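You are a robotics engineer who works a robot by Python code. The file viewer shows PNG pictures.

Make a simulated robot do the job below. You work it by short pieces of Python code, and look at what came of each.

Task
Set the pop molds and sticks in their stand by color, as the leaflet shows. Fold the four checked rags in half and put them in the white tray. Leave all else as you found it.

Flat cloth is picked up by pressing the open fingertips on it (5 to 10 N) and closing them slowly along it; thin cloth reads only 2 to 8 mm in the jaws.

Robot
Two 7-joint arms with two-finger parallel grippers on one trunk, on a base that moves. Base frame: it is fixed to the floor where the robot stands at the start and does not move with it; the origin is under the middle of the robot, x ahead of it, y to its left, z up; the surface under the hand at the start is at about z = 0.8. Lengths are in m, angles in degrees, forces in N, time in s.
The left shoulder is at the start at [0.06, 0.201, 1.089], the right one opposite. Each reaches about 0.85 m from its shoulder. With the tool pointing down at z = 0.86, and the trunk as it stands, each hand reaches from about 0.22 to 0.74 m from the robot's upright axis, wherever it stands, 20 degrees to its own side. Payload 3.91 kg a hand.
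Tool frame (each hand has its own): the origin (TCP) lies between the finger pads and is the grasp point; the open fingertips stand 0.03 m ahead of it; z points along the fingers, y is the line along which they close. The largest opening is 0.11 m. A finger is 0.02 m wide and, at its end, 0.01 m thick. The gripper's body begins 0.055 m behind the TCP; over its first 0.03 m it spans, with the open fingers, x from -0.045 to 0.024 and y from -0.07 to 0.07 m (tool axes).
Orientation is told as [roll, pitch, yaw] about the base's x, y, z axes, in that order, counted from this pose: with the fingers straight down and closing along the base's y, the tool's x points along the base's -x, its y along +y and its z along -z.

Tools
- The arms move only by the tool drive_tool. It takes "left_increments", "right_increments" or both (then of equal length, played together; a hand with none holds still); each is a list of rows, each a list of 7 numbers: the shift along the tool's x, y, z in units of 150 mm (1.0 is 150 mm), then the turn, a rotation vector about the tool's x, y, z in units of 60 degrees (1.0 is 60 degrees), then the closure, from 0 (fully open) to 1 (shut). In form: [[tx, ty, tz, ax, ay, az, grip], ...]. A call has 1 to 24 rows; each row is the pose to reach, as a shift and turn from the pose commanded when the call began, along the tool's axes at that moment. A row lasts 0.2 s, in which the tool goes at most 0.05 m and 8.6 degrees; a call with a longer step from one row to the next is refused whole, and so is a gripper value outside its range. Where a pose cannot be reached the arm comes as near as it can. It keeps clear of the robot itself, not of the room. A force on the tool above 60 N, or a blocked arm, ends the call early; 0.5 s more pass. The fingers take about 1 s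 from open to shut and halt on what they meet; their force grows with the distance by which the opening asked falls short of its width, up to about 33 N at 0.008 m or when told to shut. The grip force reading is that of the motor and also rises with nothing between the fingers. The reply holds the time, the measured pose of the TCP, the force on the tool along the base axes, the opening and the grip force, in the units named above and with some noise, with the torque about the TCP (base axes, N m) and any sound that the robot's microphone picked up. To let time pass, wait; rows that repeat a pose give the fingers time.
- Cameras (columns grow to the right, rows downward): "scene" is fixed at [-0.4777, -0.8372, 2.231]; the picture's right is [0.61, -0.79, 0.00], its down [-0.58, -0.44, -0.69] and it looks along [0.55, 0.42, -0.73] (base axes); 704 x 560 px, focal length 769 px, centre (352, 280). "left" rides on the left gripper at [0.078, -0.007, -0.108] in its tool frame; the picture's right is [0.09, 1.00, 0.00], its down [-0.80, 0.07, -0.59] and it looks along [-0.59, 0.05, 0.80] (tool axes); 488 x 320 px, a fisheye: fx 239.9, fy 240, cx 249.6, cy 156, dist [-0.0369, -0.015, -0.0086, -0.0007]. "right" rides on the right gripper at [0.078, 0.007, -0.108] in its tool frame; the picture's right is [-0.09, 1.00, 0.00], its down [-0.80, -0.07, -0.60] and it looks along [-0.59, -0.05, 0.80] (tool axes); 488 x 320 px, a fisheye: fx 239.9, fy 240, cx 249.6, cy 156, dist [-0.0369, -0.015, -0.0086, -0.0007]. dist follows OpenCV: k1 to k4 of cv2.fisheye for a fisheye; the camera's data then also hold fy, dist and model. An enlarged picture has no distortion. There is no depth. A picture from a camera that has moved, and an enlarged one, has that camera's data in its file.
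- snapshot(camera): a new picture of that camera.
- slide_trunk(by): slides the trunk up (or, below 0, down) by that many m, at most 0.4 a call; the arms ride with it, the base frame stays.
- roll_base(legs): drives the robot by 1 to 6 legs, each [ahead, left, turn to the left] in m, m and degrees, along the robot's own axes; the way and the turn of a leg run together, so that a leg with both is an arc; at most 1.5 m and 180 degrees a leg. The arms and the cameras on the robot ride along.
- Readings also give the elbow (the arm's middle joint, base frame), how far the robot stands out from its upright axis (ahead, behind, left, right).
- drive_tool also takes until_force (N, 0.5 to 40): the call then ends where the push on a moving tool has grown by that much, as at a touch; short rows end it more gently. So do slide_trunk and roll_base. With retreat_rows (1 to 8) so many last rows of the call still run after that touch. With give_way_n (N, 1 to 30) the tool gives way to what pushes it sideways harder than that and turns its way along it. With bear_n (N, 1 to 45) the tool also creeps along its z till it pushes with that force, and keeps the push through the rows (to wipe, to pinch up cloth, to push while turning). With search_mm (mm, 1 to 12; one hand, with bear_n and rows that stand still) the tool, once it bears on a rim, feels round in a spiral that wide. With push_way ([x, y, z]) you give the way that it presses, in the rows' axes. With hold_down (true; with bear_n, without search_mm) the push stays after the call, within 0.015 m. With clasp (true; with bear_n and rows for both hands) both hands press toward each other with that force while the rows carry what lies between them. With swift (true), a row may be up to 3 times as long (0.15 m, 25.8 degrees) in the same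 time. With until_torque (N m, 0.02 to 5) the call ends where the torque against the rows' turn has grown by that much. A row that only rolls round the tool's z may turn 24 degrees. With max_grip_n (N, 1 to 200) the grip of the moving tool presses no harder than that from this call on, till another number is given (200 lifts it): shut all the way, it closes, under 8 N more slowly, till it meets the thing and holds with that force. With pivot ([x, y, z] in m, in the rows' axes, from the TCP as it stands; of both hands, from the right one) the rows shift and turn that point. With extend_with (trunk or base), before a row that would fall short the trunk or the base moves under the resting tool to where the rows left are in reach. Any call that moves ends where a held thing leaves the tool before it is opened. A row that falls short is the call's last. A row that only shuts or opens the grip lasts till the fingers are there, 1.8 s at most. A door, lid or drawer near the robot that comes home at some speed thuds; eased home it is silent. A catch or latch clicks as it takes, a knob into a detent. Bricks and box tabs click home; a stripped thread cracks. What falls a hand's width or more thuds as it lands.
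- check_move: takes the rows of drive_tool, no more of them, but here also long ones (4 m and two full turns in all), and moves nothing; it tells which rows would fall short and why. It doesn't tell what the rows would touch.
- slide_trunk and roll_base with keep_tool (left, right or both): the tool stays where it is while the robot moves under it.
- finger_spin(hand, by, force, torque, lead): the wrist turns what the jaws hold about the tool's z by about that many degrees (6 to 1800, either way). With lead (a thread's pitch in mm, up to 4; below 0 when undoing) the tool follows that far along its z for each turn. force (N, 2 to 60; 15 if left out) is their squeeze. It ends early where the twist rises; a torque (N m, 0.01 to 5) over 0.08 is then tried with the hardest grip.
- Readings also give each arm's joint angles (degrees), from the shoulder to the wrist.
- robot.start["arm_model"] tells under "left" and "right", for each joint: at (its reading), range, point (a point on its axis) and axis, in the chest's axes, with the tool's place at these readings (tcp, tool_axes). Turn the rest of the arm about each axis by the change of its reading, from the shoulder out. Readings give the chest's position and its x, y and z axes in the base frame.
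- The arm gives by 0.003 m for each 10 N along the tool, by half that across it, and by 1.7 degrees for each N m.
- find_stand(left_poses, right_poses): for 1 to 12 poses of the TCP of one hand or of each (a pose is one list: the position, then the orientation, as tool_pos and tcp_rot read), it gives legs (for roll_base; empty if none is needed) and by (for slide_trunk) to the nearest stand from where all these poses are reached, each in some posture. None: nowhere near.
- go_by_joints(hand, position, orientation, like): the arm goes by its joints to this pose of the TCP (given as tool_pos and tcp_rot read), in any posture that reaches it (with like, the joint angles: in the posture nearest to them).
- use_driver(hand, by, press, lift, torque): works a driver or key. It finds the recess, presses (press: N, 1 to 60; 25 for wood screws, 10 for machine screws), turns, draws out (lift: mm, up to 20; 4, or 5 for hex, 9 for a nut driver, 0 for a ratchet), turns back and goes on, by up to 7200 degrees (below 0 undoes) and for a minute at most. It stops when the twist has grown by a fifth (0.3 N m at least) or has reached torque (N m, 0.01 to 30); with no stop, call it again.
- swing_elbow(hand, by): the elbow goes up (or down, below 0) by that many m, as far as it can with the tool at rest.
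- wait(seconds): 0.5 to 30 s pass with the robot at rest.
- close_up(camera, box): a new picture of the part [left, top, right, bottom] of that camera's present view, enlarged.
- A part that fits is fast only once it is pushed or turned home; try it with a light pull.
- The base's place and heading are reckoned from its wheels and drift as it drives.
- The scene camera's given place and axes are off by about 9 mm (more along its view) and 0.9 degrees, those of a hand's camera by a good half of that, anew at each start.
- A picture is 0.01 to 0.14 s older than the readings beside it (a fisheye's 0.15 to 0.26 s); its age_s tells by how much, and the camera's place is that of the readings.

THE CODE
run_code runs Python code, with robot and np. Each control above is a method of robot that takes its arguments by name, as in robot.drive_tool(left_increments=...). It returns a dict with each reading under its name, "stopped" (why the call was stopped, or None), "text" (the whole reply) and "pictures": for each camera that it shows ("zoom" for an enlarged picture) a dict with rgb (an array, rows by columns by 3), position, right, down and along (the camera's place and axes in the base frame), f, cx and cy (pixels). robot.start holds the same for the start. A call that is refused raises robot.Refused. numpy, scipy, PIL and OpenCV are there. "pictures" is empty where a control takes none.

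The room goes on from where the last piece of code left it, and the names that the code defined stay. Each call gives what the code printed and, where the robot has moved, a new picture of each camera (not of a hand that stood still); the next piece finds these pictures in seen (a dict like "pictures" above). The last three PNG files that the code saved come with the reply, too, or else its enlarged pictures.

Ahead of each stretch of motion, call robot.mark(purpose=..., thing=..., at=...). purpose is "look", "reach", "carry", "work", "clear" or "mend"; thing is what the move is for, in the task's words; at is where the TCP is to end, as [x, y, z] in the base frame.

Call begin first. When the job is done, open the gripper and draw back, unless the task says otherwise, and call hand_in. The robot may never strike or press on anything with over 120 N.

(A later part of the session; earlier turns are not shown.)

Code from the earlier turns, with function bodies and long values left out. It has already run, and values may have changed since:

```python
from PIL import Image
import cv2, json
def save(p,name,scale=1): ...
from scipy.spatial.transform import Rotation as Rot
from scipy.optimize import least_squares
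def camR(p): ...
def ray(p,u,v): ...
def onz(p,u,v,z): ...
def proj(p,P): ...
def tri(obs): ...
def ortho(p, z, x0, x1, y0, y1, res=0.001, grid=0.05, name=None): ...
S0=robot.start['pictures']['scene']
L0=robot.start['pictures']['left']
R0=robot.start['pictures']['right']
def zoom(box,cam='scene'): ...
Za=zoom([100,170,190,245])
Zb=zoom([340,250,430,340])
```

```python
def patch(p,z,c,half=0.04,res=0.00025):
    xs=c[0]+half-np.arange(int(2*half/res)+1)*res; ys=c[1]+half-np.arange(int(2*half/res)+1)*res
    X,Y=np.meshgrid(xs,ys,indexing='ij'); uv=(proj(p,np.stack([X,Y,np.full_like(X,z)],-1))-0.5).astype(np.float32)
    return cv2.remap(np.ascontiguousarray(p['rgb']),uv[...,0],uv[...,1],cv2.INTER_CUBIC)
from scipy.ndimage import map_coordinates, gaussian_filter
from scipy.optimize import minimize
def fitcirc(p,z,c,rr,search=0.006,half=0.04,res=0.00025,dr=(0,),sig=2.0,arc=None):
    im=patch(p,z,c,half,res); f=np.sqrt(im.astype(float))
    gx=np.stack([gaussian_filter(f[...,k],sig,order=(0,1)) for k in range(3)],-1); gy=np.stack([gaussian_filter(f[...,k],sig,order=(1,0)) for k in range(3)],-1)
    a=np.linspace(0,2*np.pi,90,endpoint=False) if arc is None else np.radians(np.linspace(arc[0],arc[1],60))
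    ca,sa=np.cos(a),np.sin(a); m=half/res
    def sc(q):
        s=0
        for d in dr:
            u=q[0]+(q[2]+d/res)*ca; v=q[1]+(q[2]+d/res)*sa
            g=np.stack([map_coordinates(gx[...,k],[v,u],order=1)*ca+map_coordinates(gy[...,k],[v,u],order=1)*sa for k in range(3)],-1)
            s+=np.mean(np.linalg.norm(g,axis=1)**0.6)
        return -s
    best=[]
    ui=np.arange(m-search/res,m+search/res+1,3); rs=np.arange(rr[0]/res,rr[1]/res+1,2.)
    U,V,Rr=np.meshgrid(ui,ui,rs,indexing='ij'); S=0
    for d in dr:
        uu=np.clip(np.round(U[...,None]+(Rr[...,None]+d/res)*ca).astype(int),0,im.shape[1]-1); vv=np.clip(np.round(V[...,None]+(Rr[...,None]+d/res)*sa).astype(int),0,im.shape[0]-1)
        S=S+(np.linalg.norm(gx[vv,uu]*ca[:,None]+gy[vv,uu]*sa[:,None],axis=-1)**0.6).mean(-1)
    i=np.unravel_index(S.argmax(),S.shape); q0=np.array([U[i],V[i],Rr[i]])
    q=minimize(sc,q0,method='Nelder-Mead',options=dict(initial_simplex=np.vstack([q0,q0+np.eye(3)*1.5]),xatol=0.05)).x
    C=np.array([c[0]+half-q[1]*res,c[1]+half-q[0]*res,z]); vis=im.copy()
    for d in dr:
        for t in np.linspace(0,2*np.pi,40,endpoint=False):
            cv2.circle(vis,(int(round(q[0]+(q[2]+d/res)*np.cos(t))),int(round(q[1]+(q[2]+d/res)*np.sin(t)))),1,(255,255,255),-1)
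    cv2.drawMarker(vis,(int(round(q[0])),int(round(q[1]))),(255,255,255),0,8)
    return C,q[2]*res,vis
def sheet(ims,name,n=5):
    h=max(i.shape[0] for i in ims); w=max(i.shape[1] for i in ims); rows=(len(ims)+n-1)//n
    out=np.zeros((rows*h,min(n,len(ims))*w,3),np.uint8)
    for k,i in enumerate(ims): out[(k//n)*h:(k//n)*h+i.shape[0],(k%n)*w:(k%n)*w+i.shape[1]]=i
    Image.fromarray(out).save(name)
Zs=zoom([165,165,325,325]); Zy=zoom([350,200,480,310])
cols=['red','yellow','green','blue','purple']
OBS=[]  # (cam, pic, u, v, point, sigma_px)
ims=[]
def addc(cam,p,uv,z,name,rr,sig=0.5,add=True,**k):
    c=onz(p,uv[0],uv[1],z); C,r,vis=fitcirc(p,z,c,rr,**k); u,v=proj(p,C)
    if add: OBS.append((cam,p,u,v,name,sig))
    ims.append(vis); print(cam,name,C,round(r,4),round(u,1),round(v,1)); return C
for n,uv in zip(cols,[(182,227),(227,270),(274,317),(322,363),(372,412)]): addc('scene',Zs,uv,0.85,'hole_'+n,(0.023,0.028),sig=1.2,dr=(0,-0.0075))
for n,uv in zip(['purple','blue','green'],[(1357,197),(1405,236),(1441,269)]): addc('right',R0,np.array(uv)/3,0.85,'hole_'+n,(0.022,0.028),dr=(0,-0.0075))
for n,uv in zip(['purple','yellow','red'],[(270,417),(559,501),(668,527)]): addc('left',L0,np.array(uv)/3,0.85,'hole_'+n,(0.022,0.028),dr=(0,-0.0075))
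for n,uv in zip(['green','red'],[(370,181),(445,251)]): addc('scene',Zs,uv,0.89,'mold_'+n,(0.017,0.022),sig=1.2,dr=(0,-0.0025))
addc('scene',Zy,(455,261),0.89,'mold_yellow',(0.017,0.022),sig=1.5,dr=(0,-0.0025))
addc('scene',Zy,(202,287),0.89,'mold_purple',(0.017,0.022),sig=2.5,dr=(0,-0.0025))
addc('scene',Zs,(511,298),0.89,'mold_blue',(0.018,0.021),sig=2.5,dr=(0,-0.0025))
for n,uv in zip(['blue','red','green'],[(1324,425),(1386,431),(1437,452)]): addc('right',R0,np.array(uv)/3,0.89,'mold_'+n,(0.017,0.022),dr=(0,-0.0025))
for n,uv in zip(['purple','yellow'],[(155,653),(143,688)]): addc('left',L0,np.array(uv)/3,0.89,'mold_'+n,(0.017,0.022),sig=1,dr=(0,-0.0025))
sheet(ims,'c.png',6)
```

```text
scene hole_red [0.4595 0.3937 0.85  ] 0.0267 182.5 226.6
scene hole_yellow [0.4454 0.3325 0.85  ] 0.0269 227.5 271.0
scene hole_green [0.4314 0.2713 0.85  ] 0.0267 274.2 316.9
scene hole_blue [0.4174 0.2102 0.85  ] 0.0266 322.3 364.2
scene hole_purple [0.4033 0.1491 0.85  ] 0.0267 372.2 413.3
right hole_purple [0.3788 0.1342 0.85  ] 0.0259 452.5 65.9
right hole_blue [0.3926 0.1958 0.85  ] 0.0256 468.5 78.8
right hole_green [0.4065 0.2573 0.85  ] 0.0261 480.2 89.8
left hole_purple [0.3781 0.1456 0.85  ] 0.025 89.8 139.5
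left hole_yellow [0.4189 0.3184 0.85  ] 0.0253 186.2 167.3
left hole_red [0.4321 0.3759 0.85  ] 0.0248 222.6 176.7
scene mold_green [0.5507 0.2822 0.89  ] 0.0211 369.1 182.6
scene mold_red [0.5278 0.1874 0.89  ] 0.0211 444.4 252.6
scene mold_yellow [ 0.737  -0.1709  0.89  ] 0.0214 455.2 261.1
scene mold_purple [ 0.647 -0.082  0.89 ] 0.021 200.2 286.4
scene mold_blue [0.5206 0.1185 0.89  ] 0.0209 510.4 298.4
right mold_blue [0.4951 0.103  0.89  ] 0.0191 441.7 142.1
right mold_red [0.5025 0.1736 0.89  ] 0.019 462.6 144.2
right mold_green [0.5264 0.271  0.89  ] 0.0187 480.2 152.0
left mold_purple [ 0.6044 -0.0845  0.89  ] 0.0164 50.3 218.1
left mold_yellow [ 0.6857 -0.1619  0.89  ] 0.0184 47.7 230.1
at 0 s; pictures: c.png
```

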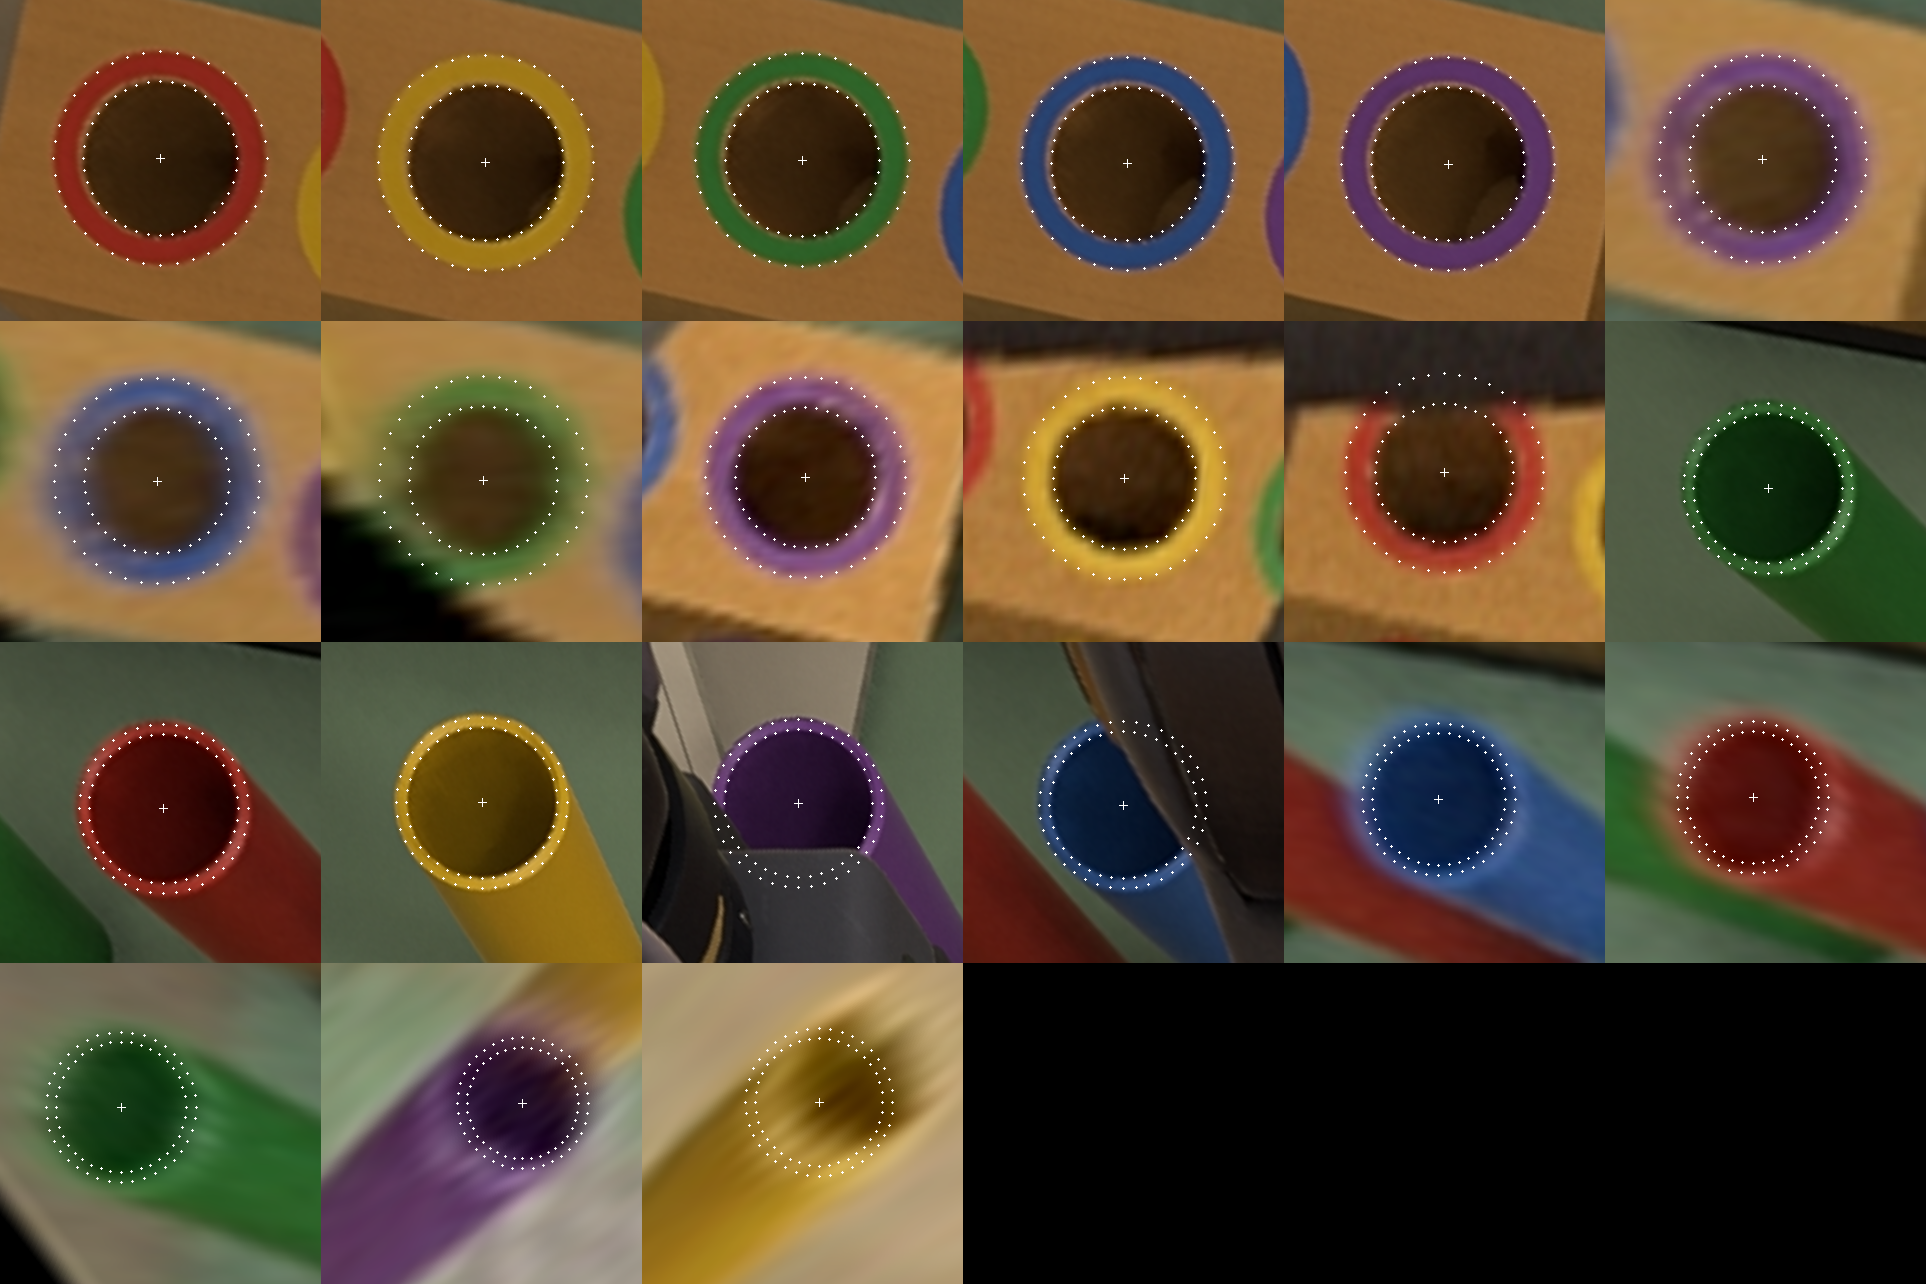

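```python
R00=np.diag([-1.,1.,-1.])
def rpy2R(r): return Rot.from_euler('xyz',r,degrees=True).as_matrix()@R00
def R2rpy(R): return Rot.from_matrix(R@R00.T).as_euler('xyz',degrees=True)
def pose(r,h): return np.array(r[h+'_tool_pos']),rpy2R(r[h+'_tcp_rot'])
def crop(p,box,s,pts=None,name=None,lines=None):
    x0,y0,x1,y1=box; im=np.array(Image.fromarray(p['rgb']).resize((int((x1-x0)*s),int((y1-y0)*s)),Image.BICUBIC,box=box))
    if pts is not None:
        for u,v in pts: cv2.circle(im,(int(round((u-x0)*s-.5)),int(round((v-y0)*s-.5))),2,(255,0,0),-1)
    if lines is not None:
        for L in lines: cv2.polylines(im,[np.round((np.array(L)-[x0,y0])*s-.5).astype(np.int32)],False,(0,255,255),1)
    if name: Image.fromarray(im).save(name)
    return im
ims=[]
for h,p in (('right',R0),('left',L0)):
    t,R=pose(robot.start,h)
    pts=[proj(p,t+R@np.array([x,y,z])) for x in(-.01,.01) for y in(-.055,.055,-.065,.065) for z in (0.03,0.0)]
    ims+= [crop(p,(110,90,190,170),8,pts),crop(p,(310,90,390,170),8,pts)]
    print(h,[ (y,proj(p,t+R@np.array([x,y,0.03]))) for x in(-.01,.01) for y in(-.055,.055)])
sheet(ims,'f.png',2)
```

```text
right [(-0.055, array([175.5   , 146.0569])), (0.055, array([329.5223, 134.7784])), (-0.055, array([168.4441, 121.9022])), (0.055, array([331.9506, 109.1977]))]
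left [(-0.055, array([169.5785, 134.3721])), (0.055, array([323.5901, 146.0197])), (-0.055, array([167.2494, 108.7389])), (0.055, array([330.6965, 121.8554]))]
at 0 s; pictures: f.png
```

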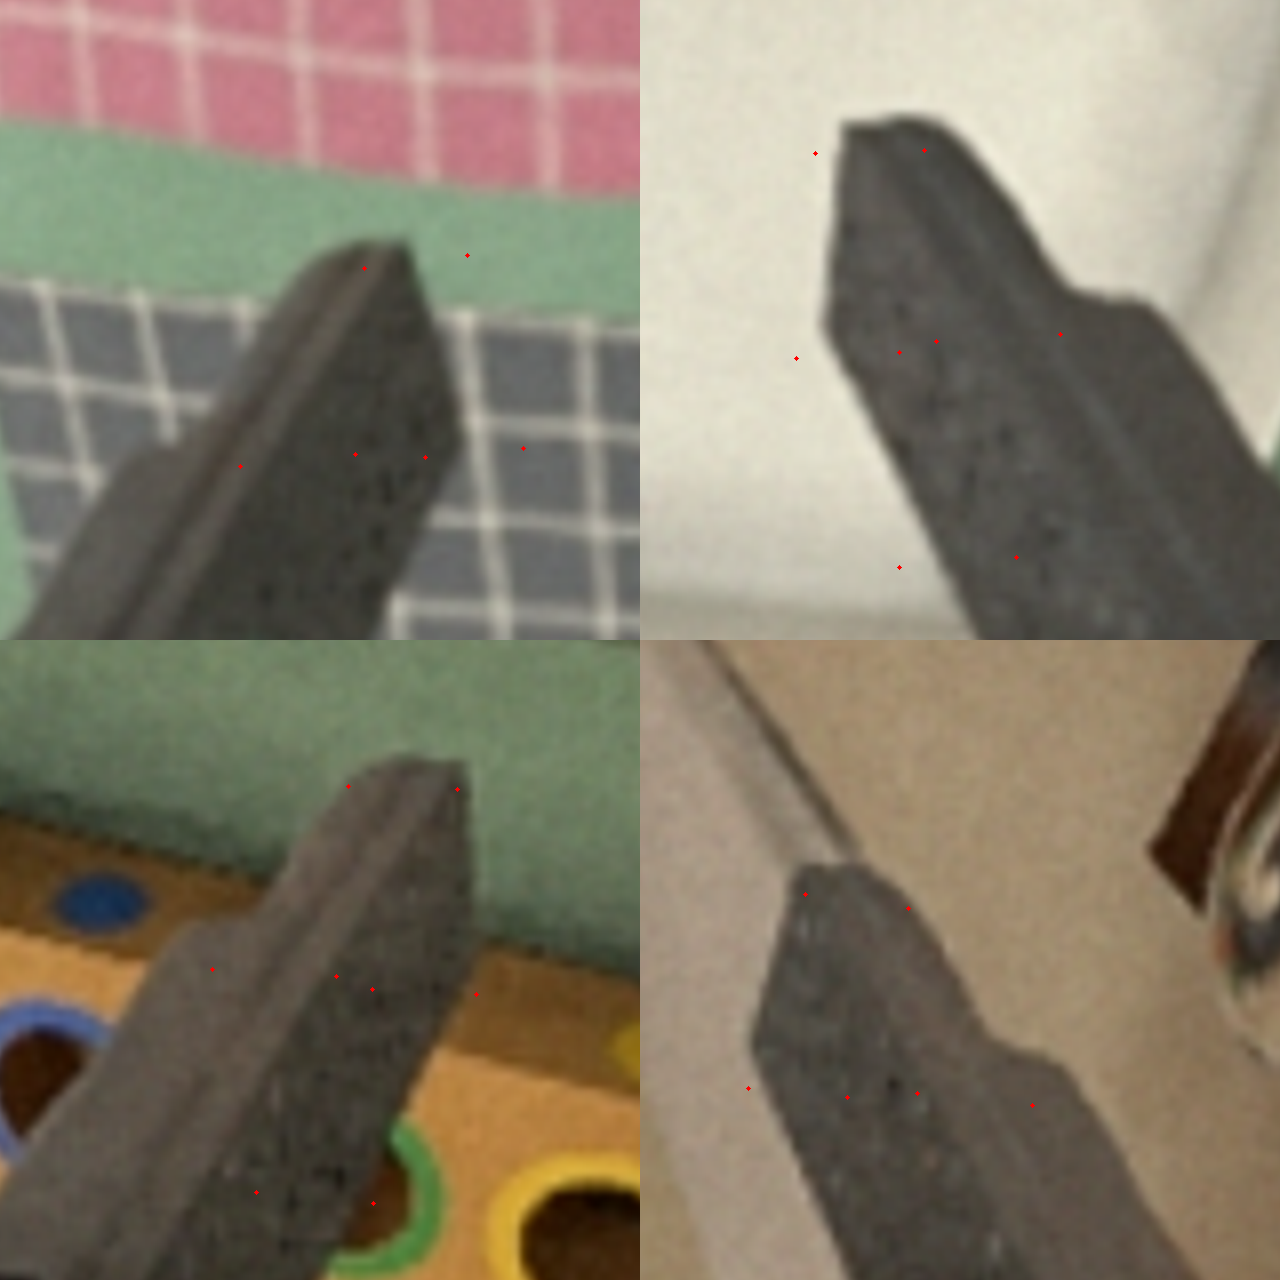

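```python
Zr=zoom([280,260,640,560])
def addp(cam,p,u,v,name,sig): OBS.append((cam,p,u,v,name,sig))
for n,uv in dict(g_nl=(226,116),g_fl=(360,21),g_fr=(502,125),g_nr=(372,234),p_fl=(219,128),p_nl=(59,230),p_nr=(191,372),p_fr=(353,256),o_nl=(384,244),o_fl=(525,140),o_nr=(547,387),b_fl=(366,265),b_nl=(208,391),b_nr=(378,555),b_fr=(533,408)).items(): addp('scene',Zr,*uv,'rag_'+n,1.2)
addp('scene',Zb,396,451,'rag_g_nl',2.5); addp('scene',Zb,370,487,'rag_p_fl',2.5)
for n,uv in dict(g_nl=(746,396),p_fl=(738,360),p_fr=(294,311),g_nr=(317,372),b_fl=(270,312),o_nl=(290,372),b_fr=(70,320),o_nr=(81,356)).items(): addp('right',R0,uv[0]/3,uv[1]/3,'rag_'+n,0.7)
# known tool-frame points
TOBS=[]
def addt(cam,p,u,v,rd,h,key,sig): TOBS.append((cam,p,u,v,pose(rd,h),key,sig))
st=robot.start
for h,p,L in (('right',R0,[(161.0,120.1),(168.1,144.0),(335.4,105.4),(333.0,131.0)]),('left',L0,[(168.5,105.1),(169.5,128.5),(329.5,118.3),(323.9,140.3)])):
    for (u,v),k in zip(L,[(.01,-.0549),(-.01,-.0549),(.01,.0549),(-.01,.0549)]): addt(h,p,u,v,st,h,('tip',)+k,0.7 if k[0]>0 else 1.2)
for h,p,L in (('right',R0,[(288,662),(441,673),(989,651),(1186,619)]),('left',L0,[(353,574),(527,595),(1000,621),(1148,618)])):
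    for (u,v),k in zip(L,[(-1,1),(-1,0),(1,0),(1,1)]): addt(h,p,u/3,v/3,st,h,('screw',)+k,0.6)
addt('scene',Zb,350,392,st,'right',('pt',0,-.064,0.03),6); addt('scene',Za,326,478,st,'left',('pt',0,-.064,0.03),6)
CAL={c:np.zeros(6) for c in('scene','left','right')}
def cor(p,cam,cal=None):
    c=(cal or CAL)[cam]; q=dict(p); Rc=camR(p); 
    U,_,Vt=np.linalg.svd(Rc); Rc=U@Vt
    q['position']=np.array(p['position'])+Rc.T@c[:3]; Rn=Rot.from_rotvec(c[3:]).as_matrix()@Rc
    q['right'],q['down'],q['along']=Rn; return q
PT={}; G=dict(zt=0.8,zh=0.85,zm=0.89,tipz=0.03,sx=0.024,sz=-0.06,sy0=0.03,sy1=0.05)
EXTRA=[]
def zkey(n): return {'rag':'zt','hole':'zh','mold':'zm'}.get(n.split('_')[0])
def BA(verbose=True):
    names=sorted({o[4] for o in OBS}); gk=list(G)
    for o in OBS:
        if o[4] not in PT: PT[o[4]]=onz(cor(o[1],o[0]),o[2],o[3],G.get(zkey(o[4]),0.9))
    x0=np.concatenate([CAL['scene'],CAL['left'],CAL['right'],[G[k] for k in gk]]+[PT[n] for n in names])
    def unp(x):
        return dict(scene=x[:6],left=x[6:12],right=x[12:18]),dict(zip(gk,x[18:18+len(gk)])),dict(zip(names,x[18+len(gk):].reshape(-1,3)))
    def f(x):
        cal,g,P=unp(x); r=[]; cache={}
        def cp(p,cam):
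            if id(p) not in cache: cache[id(p)]=cor(p,cam,cal)
            return cache[id(p)]
        for cam,p,u,v,n,s in OBS: r+=list((proj(cp(p,cam),P[n])-[u,v])/s)
        for cam,p,u,v,(t,R),k,s in TOBS:
            q={'tip':lambda:[k[1],k[2],g['tipz']],'screw':lambda:[g['sx'],k[1]*g['sy%d'%k[2]],g['sz']],'pt':lambda:list(k[1:])}[k[0]]()
            r+=list((proj(cp(p,cam),t+R@np.array(q))-[u,v])/s)
        r+=list(cal['scene']/np.array([.006,.006,.012,.01,.01,.01]))
        for h in('left','right'): r+=list(cal[h]/np.array([.003,.003,.004,.006,.006,.006]))
        r+=[(g['tipz']-.03)/.001,(g['sx']-.024)/.004,(g['sz']+.06)/.01,(g['zt']-ZT[0])/ZT[1]]
        for n in names:
            if zkey(n): r.append((P[n][2]-g[zkey(n)])/(0.0015 if n[0]=='r' else 0.0002))
        H=[P['hole_'+c] for c in cols]
        for i in range(1,4): r+=list((H[i][:2]-(H[0][:2]+(H[4][:2]-H[0][:2])*i/4))/0.0001)
        for e in EXTRA: r+=list(e(cal,g,P))
        return np.array(r)
    s=least_squares(f,x0,x_scale=0.001,loss='soft_l1',f_scale=1.5); cal,g,P=unp(s.x); CAL.update(cal); G.update(g); PT.update(P)
    if verbose:
        for c in cal: print(c,cal[c][:3]*1000,np.degrees(cal[c][3:]))
        print({k:round(v,4) for k,v in g.items()},'cost',s.cost)
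        res=s.fun[:2*(len(OBS)+len(TOBS))].reshape(-1,2)
        print('big:',[(o[0],o[4] if isinstance(o[4],str) else o[5],e.round(1)) for o,e in zip(OBS+TOBS,res) if np.abs(e).max()>1.8])
        sd=np.sqrt(np.diag(np.linalg.pinv(s.jac.T@s.jac)))[18+len(gk):].reshape(-1,3)
        for n,d in zip(names,sd): print(n,P[n],(d*1000).round(1))
ZT=[0.8,0.005]
BA()
```

```text
scene [-1.3727 -0.2744  3.6145] [ 0.7643 -0.0796 -0.7425]
left [-0.4957  2.6414 -1.5118] [ 0.1718 -0.0854 -0.1306]
right [ 2.9845  0.2603 10.1118] [ 0.1715  0.5274 -0.1251]
{'zt': np.float64(0.7991), 'zh': np.float64(0.8407), 'zm': np.float64(0.8841), 'tipz': np.float64(0.0295), 'sx': np.float64(0.0245), 'sz': np.float64(-0.0642), 'sy0': np.float64(0.0242), 'sy1': np.float64(0.0442)} cost 15.931711610332131
big: []
hole_blue [0.4025 0.1948 0.8407] [1.2 1.  1.7]
hole_green [0.4168 0.255  0.8407] [1.3 1.  1.7]
hole_purple [0.3882 0.1345 0.8407] [1.2 1.1 1.7]
hole_red [0.4455 0.3754 0.8407] [1.5 1.1 1.7]
hole_yellow [0.4312 0.3152 0.8407] [1.4 1.  1.7]
mold_blue [0.5016 0.0988 0.8841] [2.  2.4 2.6]
mold_green [0.5323 0.2604 0.8841] [2.2 2.5 2.6]
mold_purple [ 0.6226 -0.1018  0.8841] [2.4 2.1 2.6]
mold_red [0.509  0.1671 0.8841] [2.  2.3 2.6]
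mold_yellow [ 0.71   -0.1909  0.8841] [2.5 2.  2.6]
rag_b_fl [ 0.4313 -0.46    0.7993] [1.8 2.  2.4]
rag_b_fr [ 0.3802 -0.7017  0.7988] [2.2 2.8 2.5]
rag_b_nl [ 0.1861 -0.405   0.7991] [2.1 2.  2.7]
rag_b_nr [ 0.1379 -0.6501  0.7991] [2.3 2.5 2.7]
rag_g_fl [ 0.768  -0.2487  0.7991] [3.8 2.5 2.7]
rag_g_fr [ 0.7182 -0.4897  0.7991] [3.6 2.6 2.7]
rag_g_nl [ 0.5194 -0.1975  0.7996] [2.1 1.2 2.6]
rag_g_nr [ 0.4747 -0.4421  0.7986] [2.  2.  2.4]
rag_o_fl [ 0.7134 -0.5245  0.7991] [3.6 2.7 2.7]
rag_o_nl [ 0.4707 -0.4617  0.7992] [2.  2.1 2.4]
rag_o_nr [ 0.4128 -0.7026  0.7987] [2.3 2.8 2.5]
rag_p_fl [ 0.4987 -0.1997  0.7993] [2.  1.1 2.6]
rag_p_fr [ 0.434  -0.4411  0.7993] [1.8 2.  2.4]
rag_p_nl [ 0.2552 -0.1365  0.7991] [2.1 2.1 2.7]
rag_p_nr [ 0.194  -0.3762  0.7991] [2.1 2.  2.7]
at 0 s; pictures: 015_zoom.png
```

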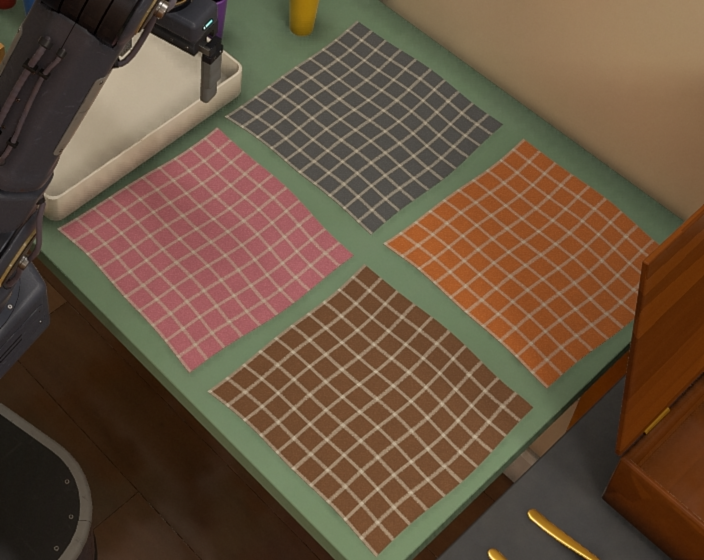

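```python
cS=cor(S0,'scene');cR=cor(R0,'right');cL=cor(L0,'left');cZs=cor(Zs,'scene');cZy=cor(Zy,'scene');cZr=cor(Zr,'scene');cZb=cor(Zb,'scene')
print('table front-left',onz(cZs,28,303,0.8),onz(cL,820/3,338/3,0.8))
print('table left edge',onz(cZs,380,112,0.8),onz(cZs,230,195,0.8))
print('table front', onz(cS,455,560,0.8),onz(cS,300,395,0.8), onz(cL,70/3,200/3,.8))
print('table back',onz(cZy,704,340,.8),onz(cZy,290,42,.8),onz(cS,636,376,.8))
print('table right',onz(cZr,640,330,.8),onz(cZr,420,552,.8))
print('stand top',[onz(cZs,u,v,G['zh']) for u,v in[(108,222),(199,176),(453,421),(361,472)]],'bottom',onz(cZs,366,508,.8))
print('rack bottom',onz(cZs,387,140,.8),onz(cZs,530,255,.8),onz(cR,1396/3,493/3,.8),onz(cR,1192/3,470/3,.8))
for z in (0.86,0.87,0.88): print('rack top',z,onz(cZs,383,80,z))
for n,a,b in [('green',(425,37),(1419,602)),('red',(470,71),(1391,606)),('purple',(517,106),(1358,609)),('blue',(566,143),(1318,612))]:
    print('stick top',n,tri([(cZs,*a),(cR,b[0]/3,b[1]/3)]))
print('leaflet TR',tri([(cS,844/2,323/2),(cL,192/3,891/3)]))
print('leaflet TL',tri([(cS,624/2,176/2),(cR,1357/3,905/3)]))
print('leaflet foot',onz(cZy,415,168,.8),onz(cZy,245,278,.8),onz(cZy,183,258,.8))
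print('door frame floor',onz(cL,825/3,108/3,0),onz(cL,862/3,0,0),onz(cS,0,1050/2,0),onz(cS,135/2,962/2,0))
print('base front',onz(cS,640/2,1065/2,.25),onz(cL,340/3,70/3,.25))
print('tray rim',tri([(cZb,447,283),(cR,770/3,527/3)]), tri([(cS,500/2,632/2),(cR,1280/3,10/3),(cL,168/3,250/3)]))
print('yellow bottom',onz(cZy,444,404,.8), 'green bottom',onz(cZs,381,279,.8),'red',onz(cZs,453,349,.8))
ortho(cS,0.8,0.1,0.9,-0.9,0.45,res=0.001,name='o_scene.png');
ortho(cR,0.845,0.2,0.75,-0.25,0.35,res=0.0007,name='o_right.png');
ortho(cL,0.845,0.2,0.75,-0.25,0.35,res=0.0007,name='o_left.png');
```

```text
table front-left [0.3443 0.4461 0.8   ] [0.3433 0.4474 0.8   ]
table left edge [0.6627 0.3776 0.8   ] [0.5203 0.4067 0.8   ]
table front [ 0.1118 -0.6241  0.8   ] [ 0.2262 -0.1515  0.8   ] [ 0.2287 -0.1016  0.8   ]
table back [ 0.8109 -0.2817  0.8   ] [0.8727 0.0118 0.8   ] [ 0.717  -0.7296  0.8   ]
table right [ 0.5404 -0.7553  0.8   ] [ 0.1656 -0.6828  0.8   ]
stand top [array([0.4161, 0.4245, 0.8407]), array([0.4934, 0.4053, 0.8407]), array([0.4162, 0.084 , 0.8407]), array([0.3428, 0.1039, 0.8407])] bottom [0.344  0.1062 0.8   ]
rack bottom [0.6408 0.3506 0.8   ] [0.6071 0.1754 0.8   ] [0.6404 0.3527 0.8   ] [0.5906 0.0785 0.8   ]
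rack top 0.86 [0.6445 0.35   0.86  ]
rack top 0.87 [0.6363 0.3414 0.87  ]
rack top 0.88 [0.6281 0.3327 0.88  ]
stick top green (array([0.6664, 0.3209, 0.9025]), [0.00018794620628839046, 0.00018794620628853506])
stick top red (array([0.6599, 0.2698, 0.899 ]), [0.0003372561621301885, 0.00033725616213012717])
stick top purple (array([0.6516, 0.217 , 0.8968]), [7.119655296615369e-05, 7.119655296609761e-05])
stick top blue (array([0.6409, 0.1616, 0.8965]), [0.00033448599114808985, 0.0003344859911479744])
leaflet TR (array([ 0.7887, -0.088 ,  1.0626]), [0.0011946498455814992, 0.0011946498455812312])
leaflet TL (array([0.831 , 0.2812, 1.1037]), [0.0007681879661884961, 0.0007681879661883325])
leaflet foot [ 0.8299 -0.0965  0.8   ] [ 0.7102 -0.0707  0.8   ] [ 0.7032 -0.0368  0.8   ]
door frame floor [0.3219 0.5285 0.    ] [0.1334 0.5646 0.    ] [-0.2937  0.6674  0.    ] [-0.0744  0.6191  0.    ]
base front [ 0.1867 -0.2125  0.25  ] [ 0.2281 -0.1441  0.25  ]
tray rim (array([ 0.561 , -0.1897,  0.8538]), [0.0006216587148503438, 0.0006216587148501589]) (array([0.2954, 0.067 , 0.8369]), [0.0135722465291075, 0.0033914588070147987, 0.016407763695798668])
yellow bottom [ 0.6964 -0.2001  0.8   ] green bottom [0.5204 0.2496 0.8   ] red [0.4969 0.1578 0.8   ]
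at 0 s; pictures: o_scene.png, o_right.png, o_left.png
```

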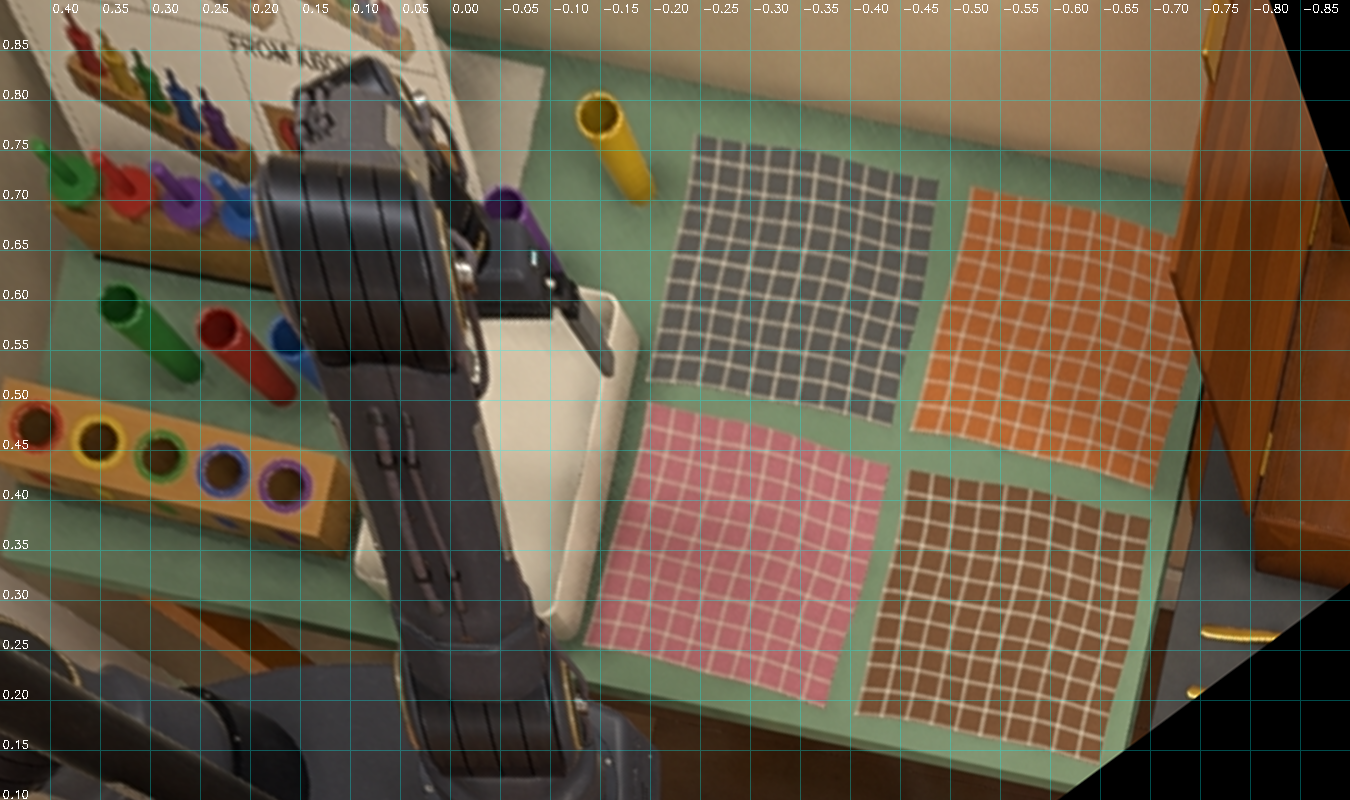

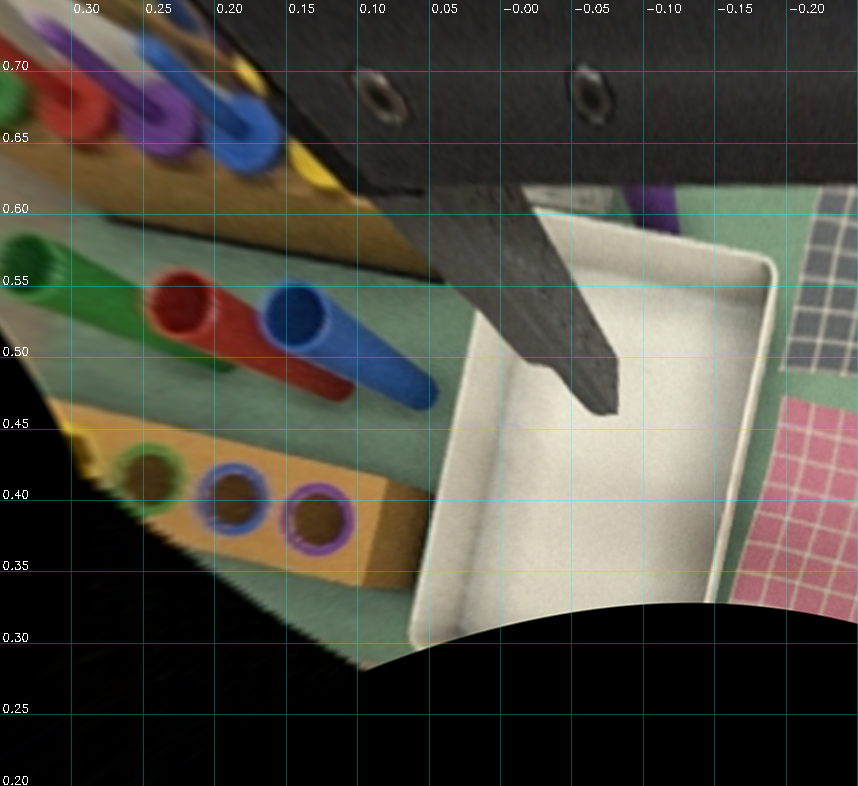

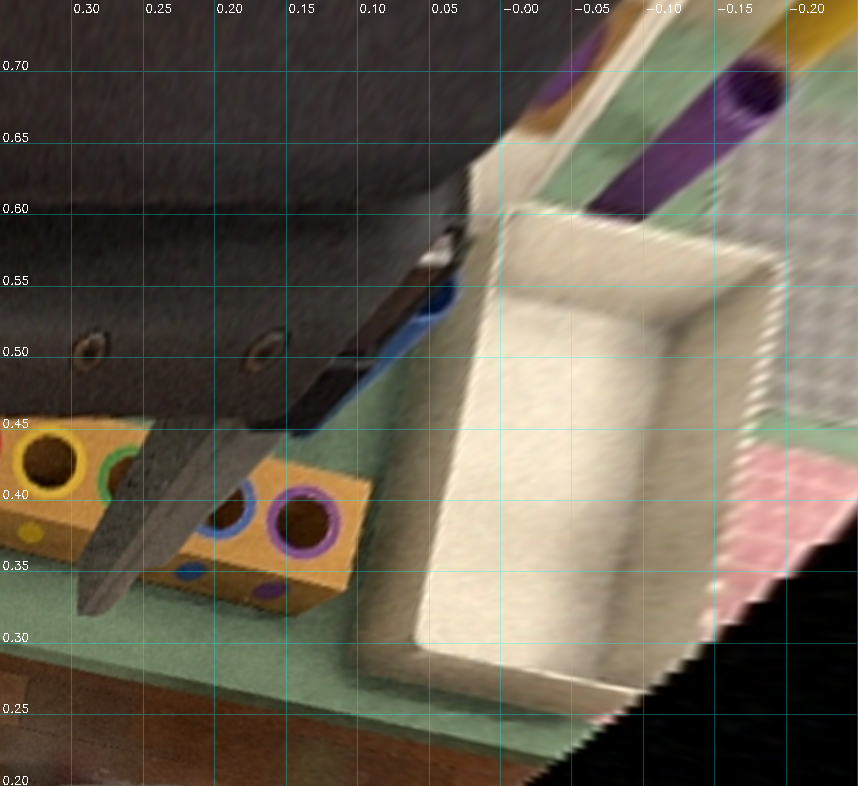

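```python
from scipy.spatial.transform import Slerp
TH=np.radians(-12.1); EA=np.array([np.cos(TH),np.sin(TH),0]); EB=np.array([-np.sin(TH),np.cos(TH),0]); EZ=np.array([0,0,1.])
def ab(P): P=np.asarray(P); return np.array([P[:2]@EA[:2],P[:2]@EB[:2]]+([P[2]] if len(P)>2 else []))
def onplane(p,u,v,n,d0):
    d=ray(p,u,v);o=np.array(p['position']); return o+d*(d0-o@n)/(d@n)
print('handle rose',onplane(cL,1360/3,490/3,EB,0.58),'elbow',onplane(cL,1175/3,415/3,EB,0.525),onplane(cL,1175/3,415/3,EB,0.51))
def ori(yaw,tilt=0,roll=0):
    # tilt>0: fingers point forward (along heading yaw) and down
    return Rot.from_euler('z',yaw,degrees=True).as_matrix()@Rot.from_euler('y',-tilt,degrees=True).as_matrix()@Rot.from_euler('x',roll,degrees=True).as_matrix()@R00
LAST=robot.start
CMD={h:pose(robot.start,h) for h in('left','right')}; GR={'left':0.,'right':0.}
def g_of(w): return float(np.clip(1-w/0.11,0,1))
def dense(p0,R0_,g0,wps,blend):
    P=[np.array(p0,float)];Rs=[R0_];Gs=[g0];B=[0]
    for w in wps:
        P.append(np.array(w[0],float)); Rs.append(Rs[-1] if len(w)<2 or w[1] is None else w[1]); Gs.append(Gs[-1] if len(w)<3 or w[2] is None else w[2]); B.append(blend if len(w)<4 else w[3])
    P=np.array(P); n=len(P)-1; K=200; s=np.linspace(0,n,n*K+1)
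    pos=np.stack([np.interp(s,np.arange(n+1),P[:,k]) for k in range(3)],-1); sp=s.copy()
    for i in range(1,n):
        l0=np.linalg.norm(P[i]-P[i-1]);l1=np.linalg.norm(P[i+1]-P[i])
        if min(l0,l1)<1e-5 or B[i]<=0: continue
        f0=min(B[i]/l0,0.5);f1=min(B[i]/l1,0.5); a=P[i]+(P[i-1]-P[i])*f0; b=P[i]+(P[i+1]-P[i])*f1
        m=(s>=i-f0)&(s<=i+f1); t=((s[m]-(i-f0))/(f0+f1))
        pos[m]=(1-t[:,None])**2*a+2*(t*(1-t))[:,None]*P[i]+t[:,None]**2*b
        sp[m]=(1-t)**2*(i-f0)+2*t*(1-t)*i+t**2*(i+f1)
    rot=Slerp(np.arange(n+1),Rot.from_matrix(np.array(Rs)))(np.clip(sp,0,n)); gr=np.interp(sp,np.arange(n+1),Gs)
    return pos,rot,gr
def cost_of(d,v,w):
    pos,rot,gr=d
    return np.maximum.reduce([np.linalg.norm(np.diff(pos,axis=0),axis=1)/v,np.degrees((rot[:-1].inv()*rot[1:]).magnitude())/w,np.abs(np.diff(gr))/0.2])+1e-9
def timing(T,n=None,ease=True):
    n0=max(1,int(np.ceil(T+(1.5 if ease else 0)))); n=max(n or 0,n0); v=np.ones(n)
    if ease and n>=3: 
        v[0]=0.55; v[-1]=0.4
        if n>=5: v[-2]=0.8; v[1]=0.9
    return np.cumsum(v)/v.sum()
def plan(left=None,right=None,v=0.042,w=7.5,blend=0.04,sync=False,ease=True):
    D={h:dense(*CMD[h],GR[h],x,blend) for h,x in(('left',left),('right',right)) if x}
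    C={h:cost_of(D[h],v,w) for h in D}
    if sync:
        c=np.maximum.reduce(list(C.values())); C={h:c for h in C}
    n=max(len(timing(C[h].sum(),ease=ease)) for h in C); out={}
    for h in D:
        cs=np.concatenate([[0],np.cumsum(C[h])]); f=timing(cs[-1],n,ease)*cs[-1]; i=np.interp(f,cs,np.arange(len(cs)))
        pos,rot,gr=D[h]; k=np.arange(len(cs)); Rm=Slerp(k,rot)(np.clip(i,0,k[-1])).as_matrix()
        out[h]=[(np.array([np.interp(j,k,pos[:,a]) for a in range(3)]),Rm[m],float(np.clip(np.interp(j,k,gr),0,1))) for m,j in enumerate(i)]
    return out
def torows(h,poses):
    p0,Q=CMD[h]
    return [[float(x) for x in list(Q.T@(p-p0)/0.15)+list(np.degrees(Rot.from_matrix(Q.T@R).as_rotvec())/60)]+[float(g)] for p,R,g in poses]
def show(r,hs=('left','right')):
    print('t',r['clock'],'stopped',r['stopped'])
    for h in hs:
        print(' ',h,np.array(r[h+'_tool_pos']),r[h+'_tcp_rot'],'F',r[h+'_force'],'w',r[h+'_gripper_width'],'gf',r[h+'_gripper_force'],'elb',r[h+'_elbow'],'q',r[h+'_joint angles'])
    ex=[l for l in r['text'].split('\n') if not l.startswith(('left_','right_','clock','trunk travel','robot x','stands out','chest '))]
    if ex: print('  |',' | '.join(ex))
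def play(pl,quiet=False,**kw):
    global LAST
    n=len(next(iter(pl.values()))); nc=int(np.ceil(n/24)); edges=np.linspace(0,n,nc+1).round().astype(int)
    for a,b in zip(edges[:-1],edges[1:]):
        r=robot.drive_tool(**{h+'_increments':torows(h,pl[h][a:b]) for h in pl},**kw); LAST=r; bad=bool(r['stopped'])
        for h in pl:
            p,R,g=pl[h][b-1]; pm,Rm=pose(r,h)
            if r['stopped'] or 'bear_n' in kw or np.linalg.norm(pm-p)>0.006: 
                if not r['stopped'] and 'bear_n' not in kw: print('!! off by',pm-p); bad=True
                CMD[h]=(pm,Rm)
            else: CMD[h]=(p,R)
            GR[h]=g
        if bad: break
    if not quiet or bad: show(r,list(pl))
    r['bad']=bad
    return r
def go(left=None,right=None,v=0.042,w=7.5,blend=0.04,sync=False,ease=True,**kw): return play(plan(left,right,v,w,blend,sync,ease),**kw)
def chk(left=None,right=None):
    r=robot.check_move(**{h+'_increments':torows(h,[(np.array(w[0],float),w[1],0.) for w in x]) for h,x in(('left',left),('right',right)) if x}); print(r['text']); return r
def grip(h,g,n=1,**kw): return play({h:[(*CMD[h],g)]*n},**kw)
def V(*a): return np.array(a,float)
def at(P,z): return V(P[0],P[1],z)
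def mark(p,t,P): robot.mark(purpose=p,thing=t,at=[round(float(x),4) for x in P])
mp,my,hp,hy=PT['mold_purple'],PT['mold_yellow'],PT['hole_purple'],PT['hole_yellow']
r=chk(right=[(at(mp,0.96)-V(.03,0,0),ori(10,20)),(at(mp,0.885),ori(10,20)),(at(mp,1.0),ori(10,20)),(at(hp,1.0),ori(45,20)),(at(hp,.89),ori(45,20)),(at(hp,.97),ori(45,20)),
 (at(my,0.96)-V(.03,0,0),ori(0,25)),(at(my,0.885),ori(0,25)),(at(my,1.0)-V(.03,0,0),ori(0,25)),(V(.55,-.05,1.01),ori(20,25)),(at(hy,1.0),ori(54,25)),(at(hy,.89),ori(54,25))])
print(r.keys())
```

```text
handle rose [0.2421 0.5413 1.0455] elbow [0.2399 0.4855 1.029 ] [0.2314 0.472  1.0447]
every row is in reach
dict_keys(['stopped', 'text', 'every row is in reach', 'pictures'])
at 0 s; pictures: scene
```

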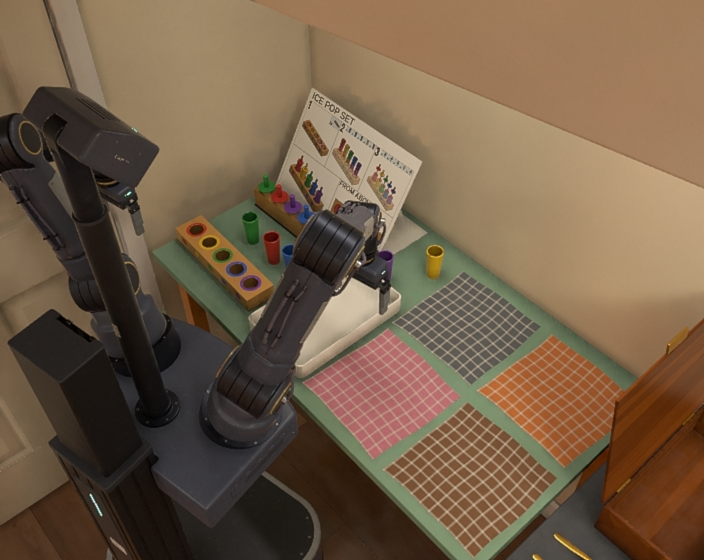

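```python
Rg=ori(10,20); gp=at(mp,0.882); pre=gp-0.07*Rg[:,2]
mark('reach','purple pop mold',gp)
r=go(right=[(pre+V(-0.03,-0.005,0.04),Rg,g_of(0.075)),(pre,Rg)])
```

```text
t 2.4 stopped None
  right [ 0.598  -0.1059  0.9495] [0.0, -20.1, 10.1] F [-0.2, -0.4, -0.2] w 0.0749 gf 0.0 elb [0.301, -0.237, 1.323] q [-11.0, 46.6, 0.9, 85.6, -35.3, 35.8, 24.7]
  | right joints allow a turn about the tool's z of: [210.0, -210.0]
at 2 s; pictures: scene, right
```

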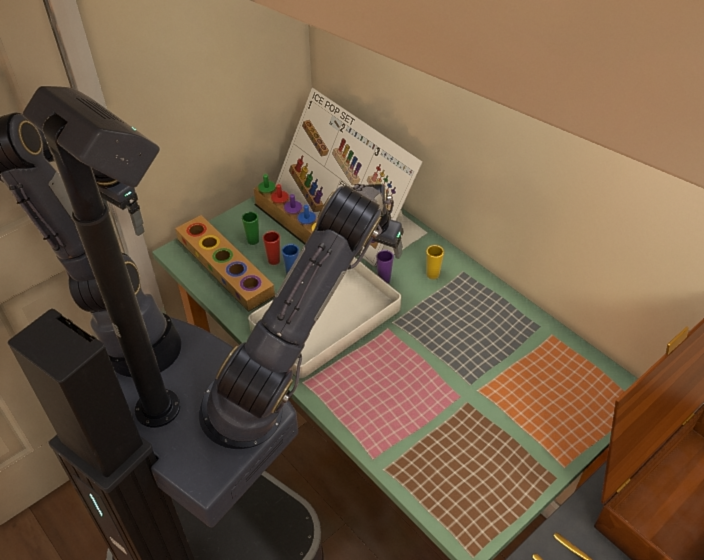

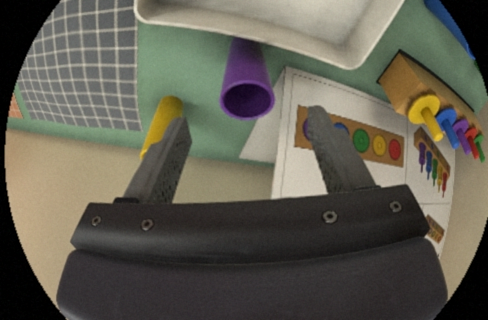

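```python
def snap(c): return robot.snapshot(camera=c)['pictures'][c]
def obsc(cam,p,name,rr,dr,z=None,sig=0.4,add=True,c=None,**k):
    q=cor(p,cam); c=PT[name] if c is None else c; z=c[2] if z is None else z
    C,r,vis=fitcirc(q,z,c,rr,dr=dr,**k); u,v=proj(q,C)
    if add: OBS.append((cam,p,u,v,name,sig))
    ims.append(vis); print(cam,name,C,'r',round(r,4),'d mm',((C-c)*1000).round(1)); return C
MOLD=dict(rr=(0.019,0.023),dr=(0,-0.0025)); HOLE=dict(rr=(0.024,0.028),dr=(0,-0.0075))
R1=snap('right'); ims=[]
obsc('right',R1,'mold_purple',**MOLD)
Z1=zoom([240,170,340,280]); Z2=zoom([350,220,460,300])
obsc('scene',Z1,'mold_blue',sig=1.5,**MOLD); obsc('scene',Z2,'mold_purple',sig=1.5,**MOLD)
sheet(ims,'c.png'); save(R1,'r1.png',3); save(Z1,'z1.png')
```

```text
right mold_purple [ 0.6239 -0.102   0.8841] r 0.0209 d mm [ 1.3 -0.2  0. ]
scene mold_blue [0.5015 0.0987 0.8841] r 0.0209 d mm [-0.1 -0.1  0. ]
scene mold_purple [ 0.6226 -0.1013  0.8841] r 0.0211 d mm [0.  0.5 0. ]
at 2 s; pictures: c.png, r1.png, z1.png
```

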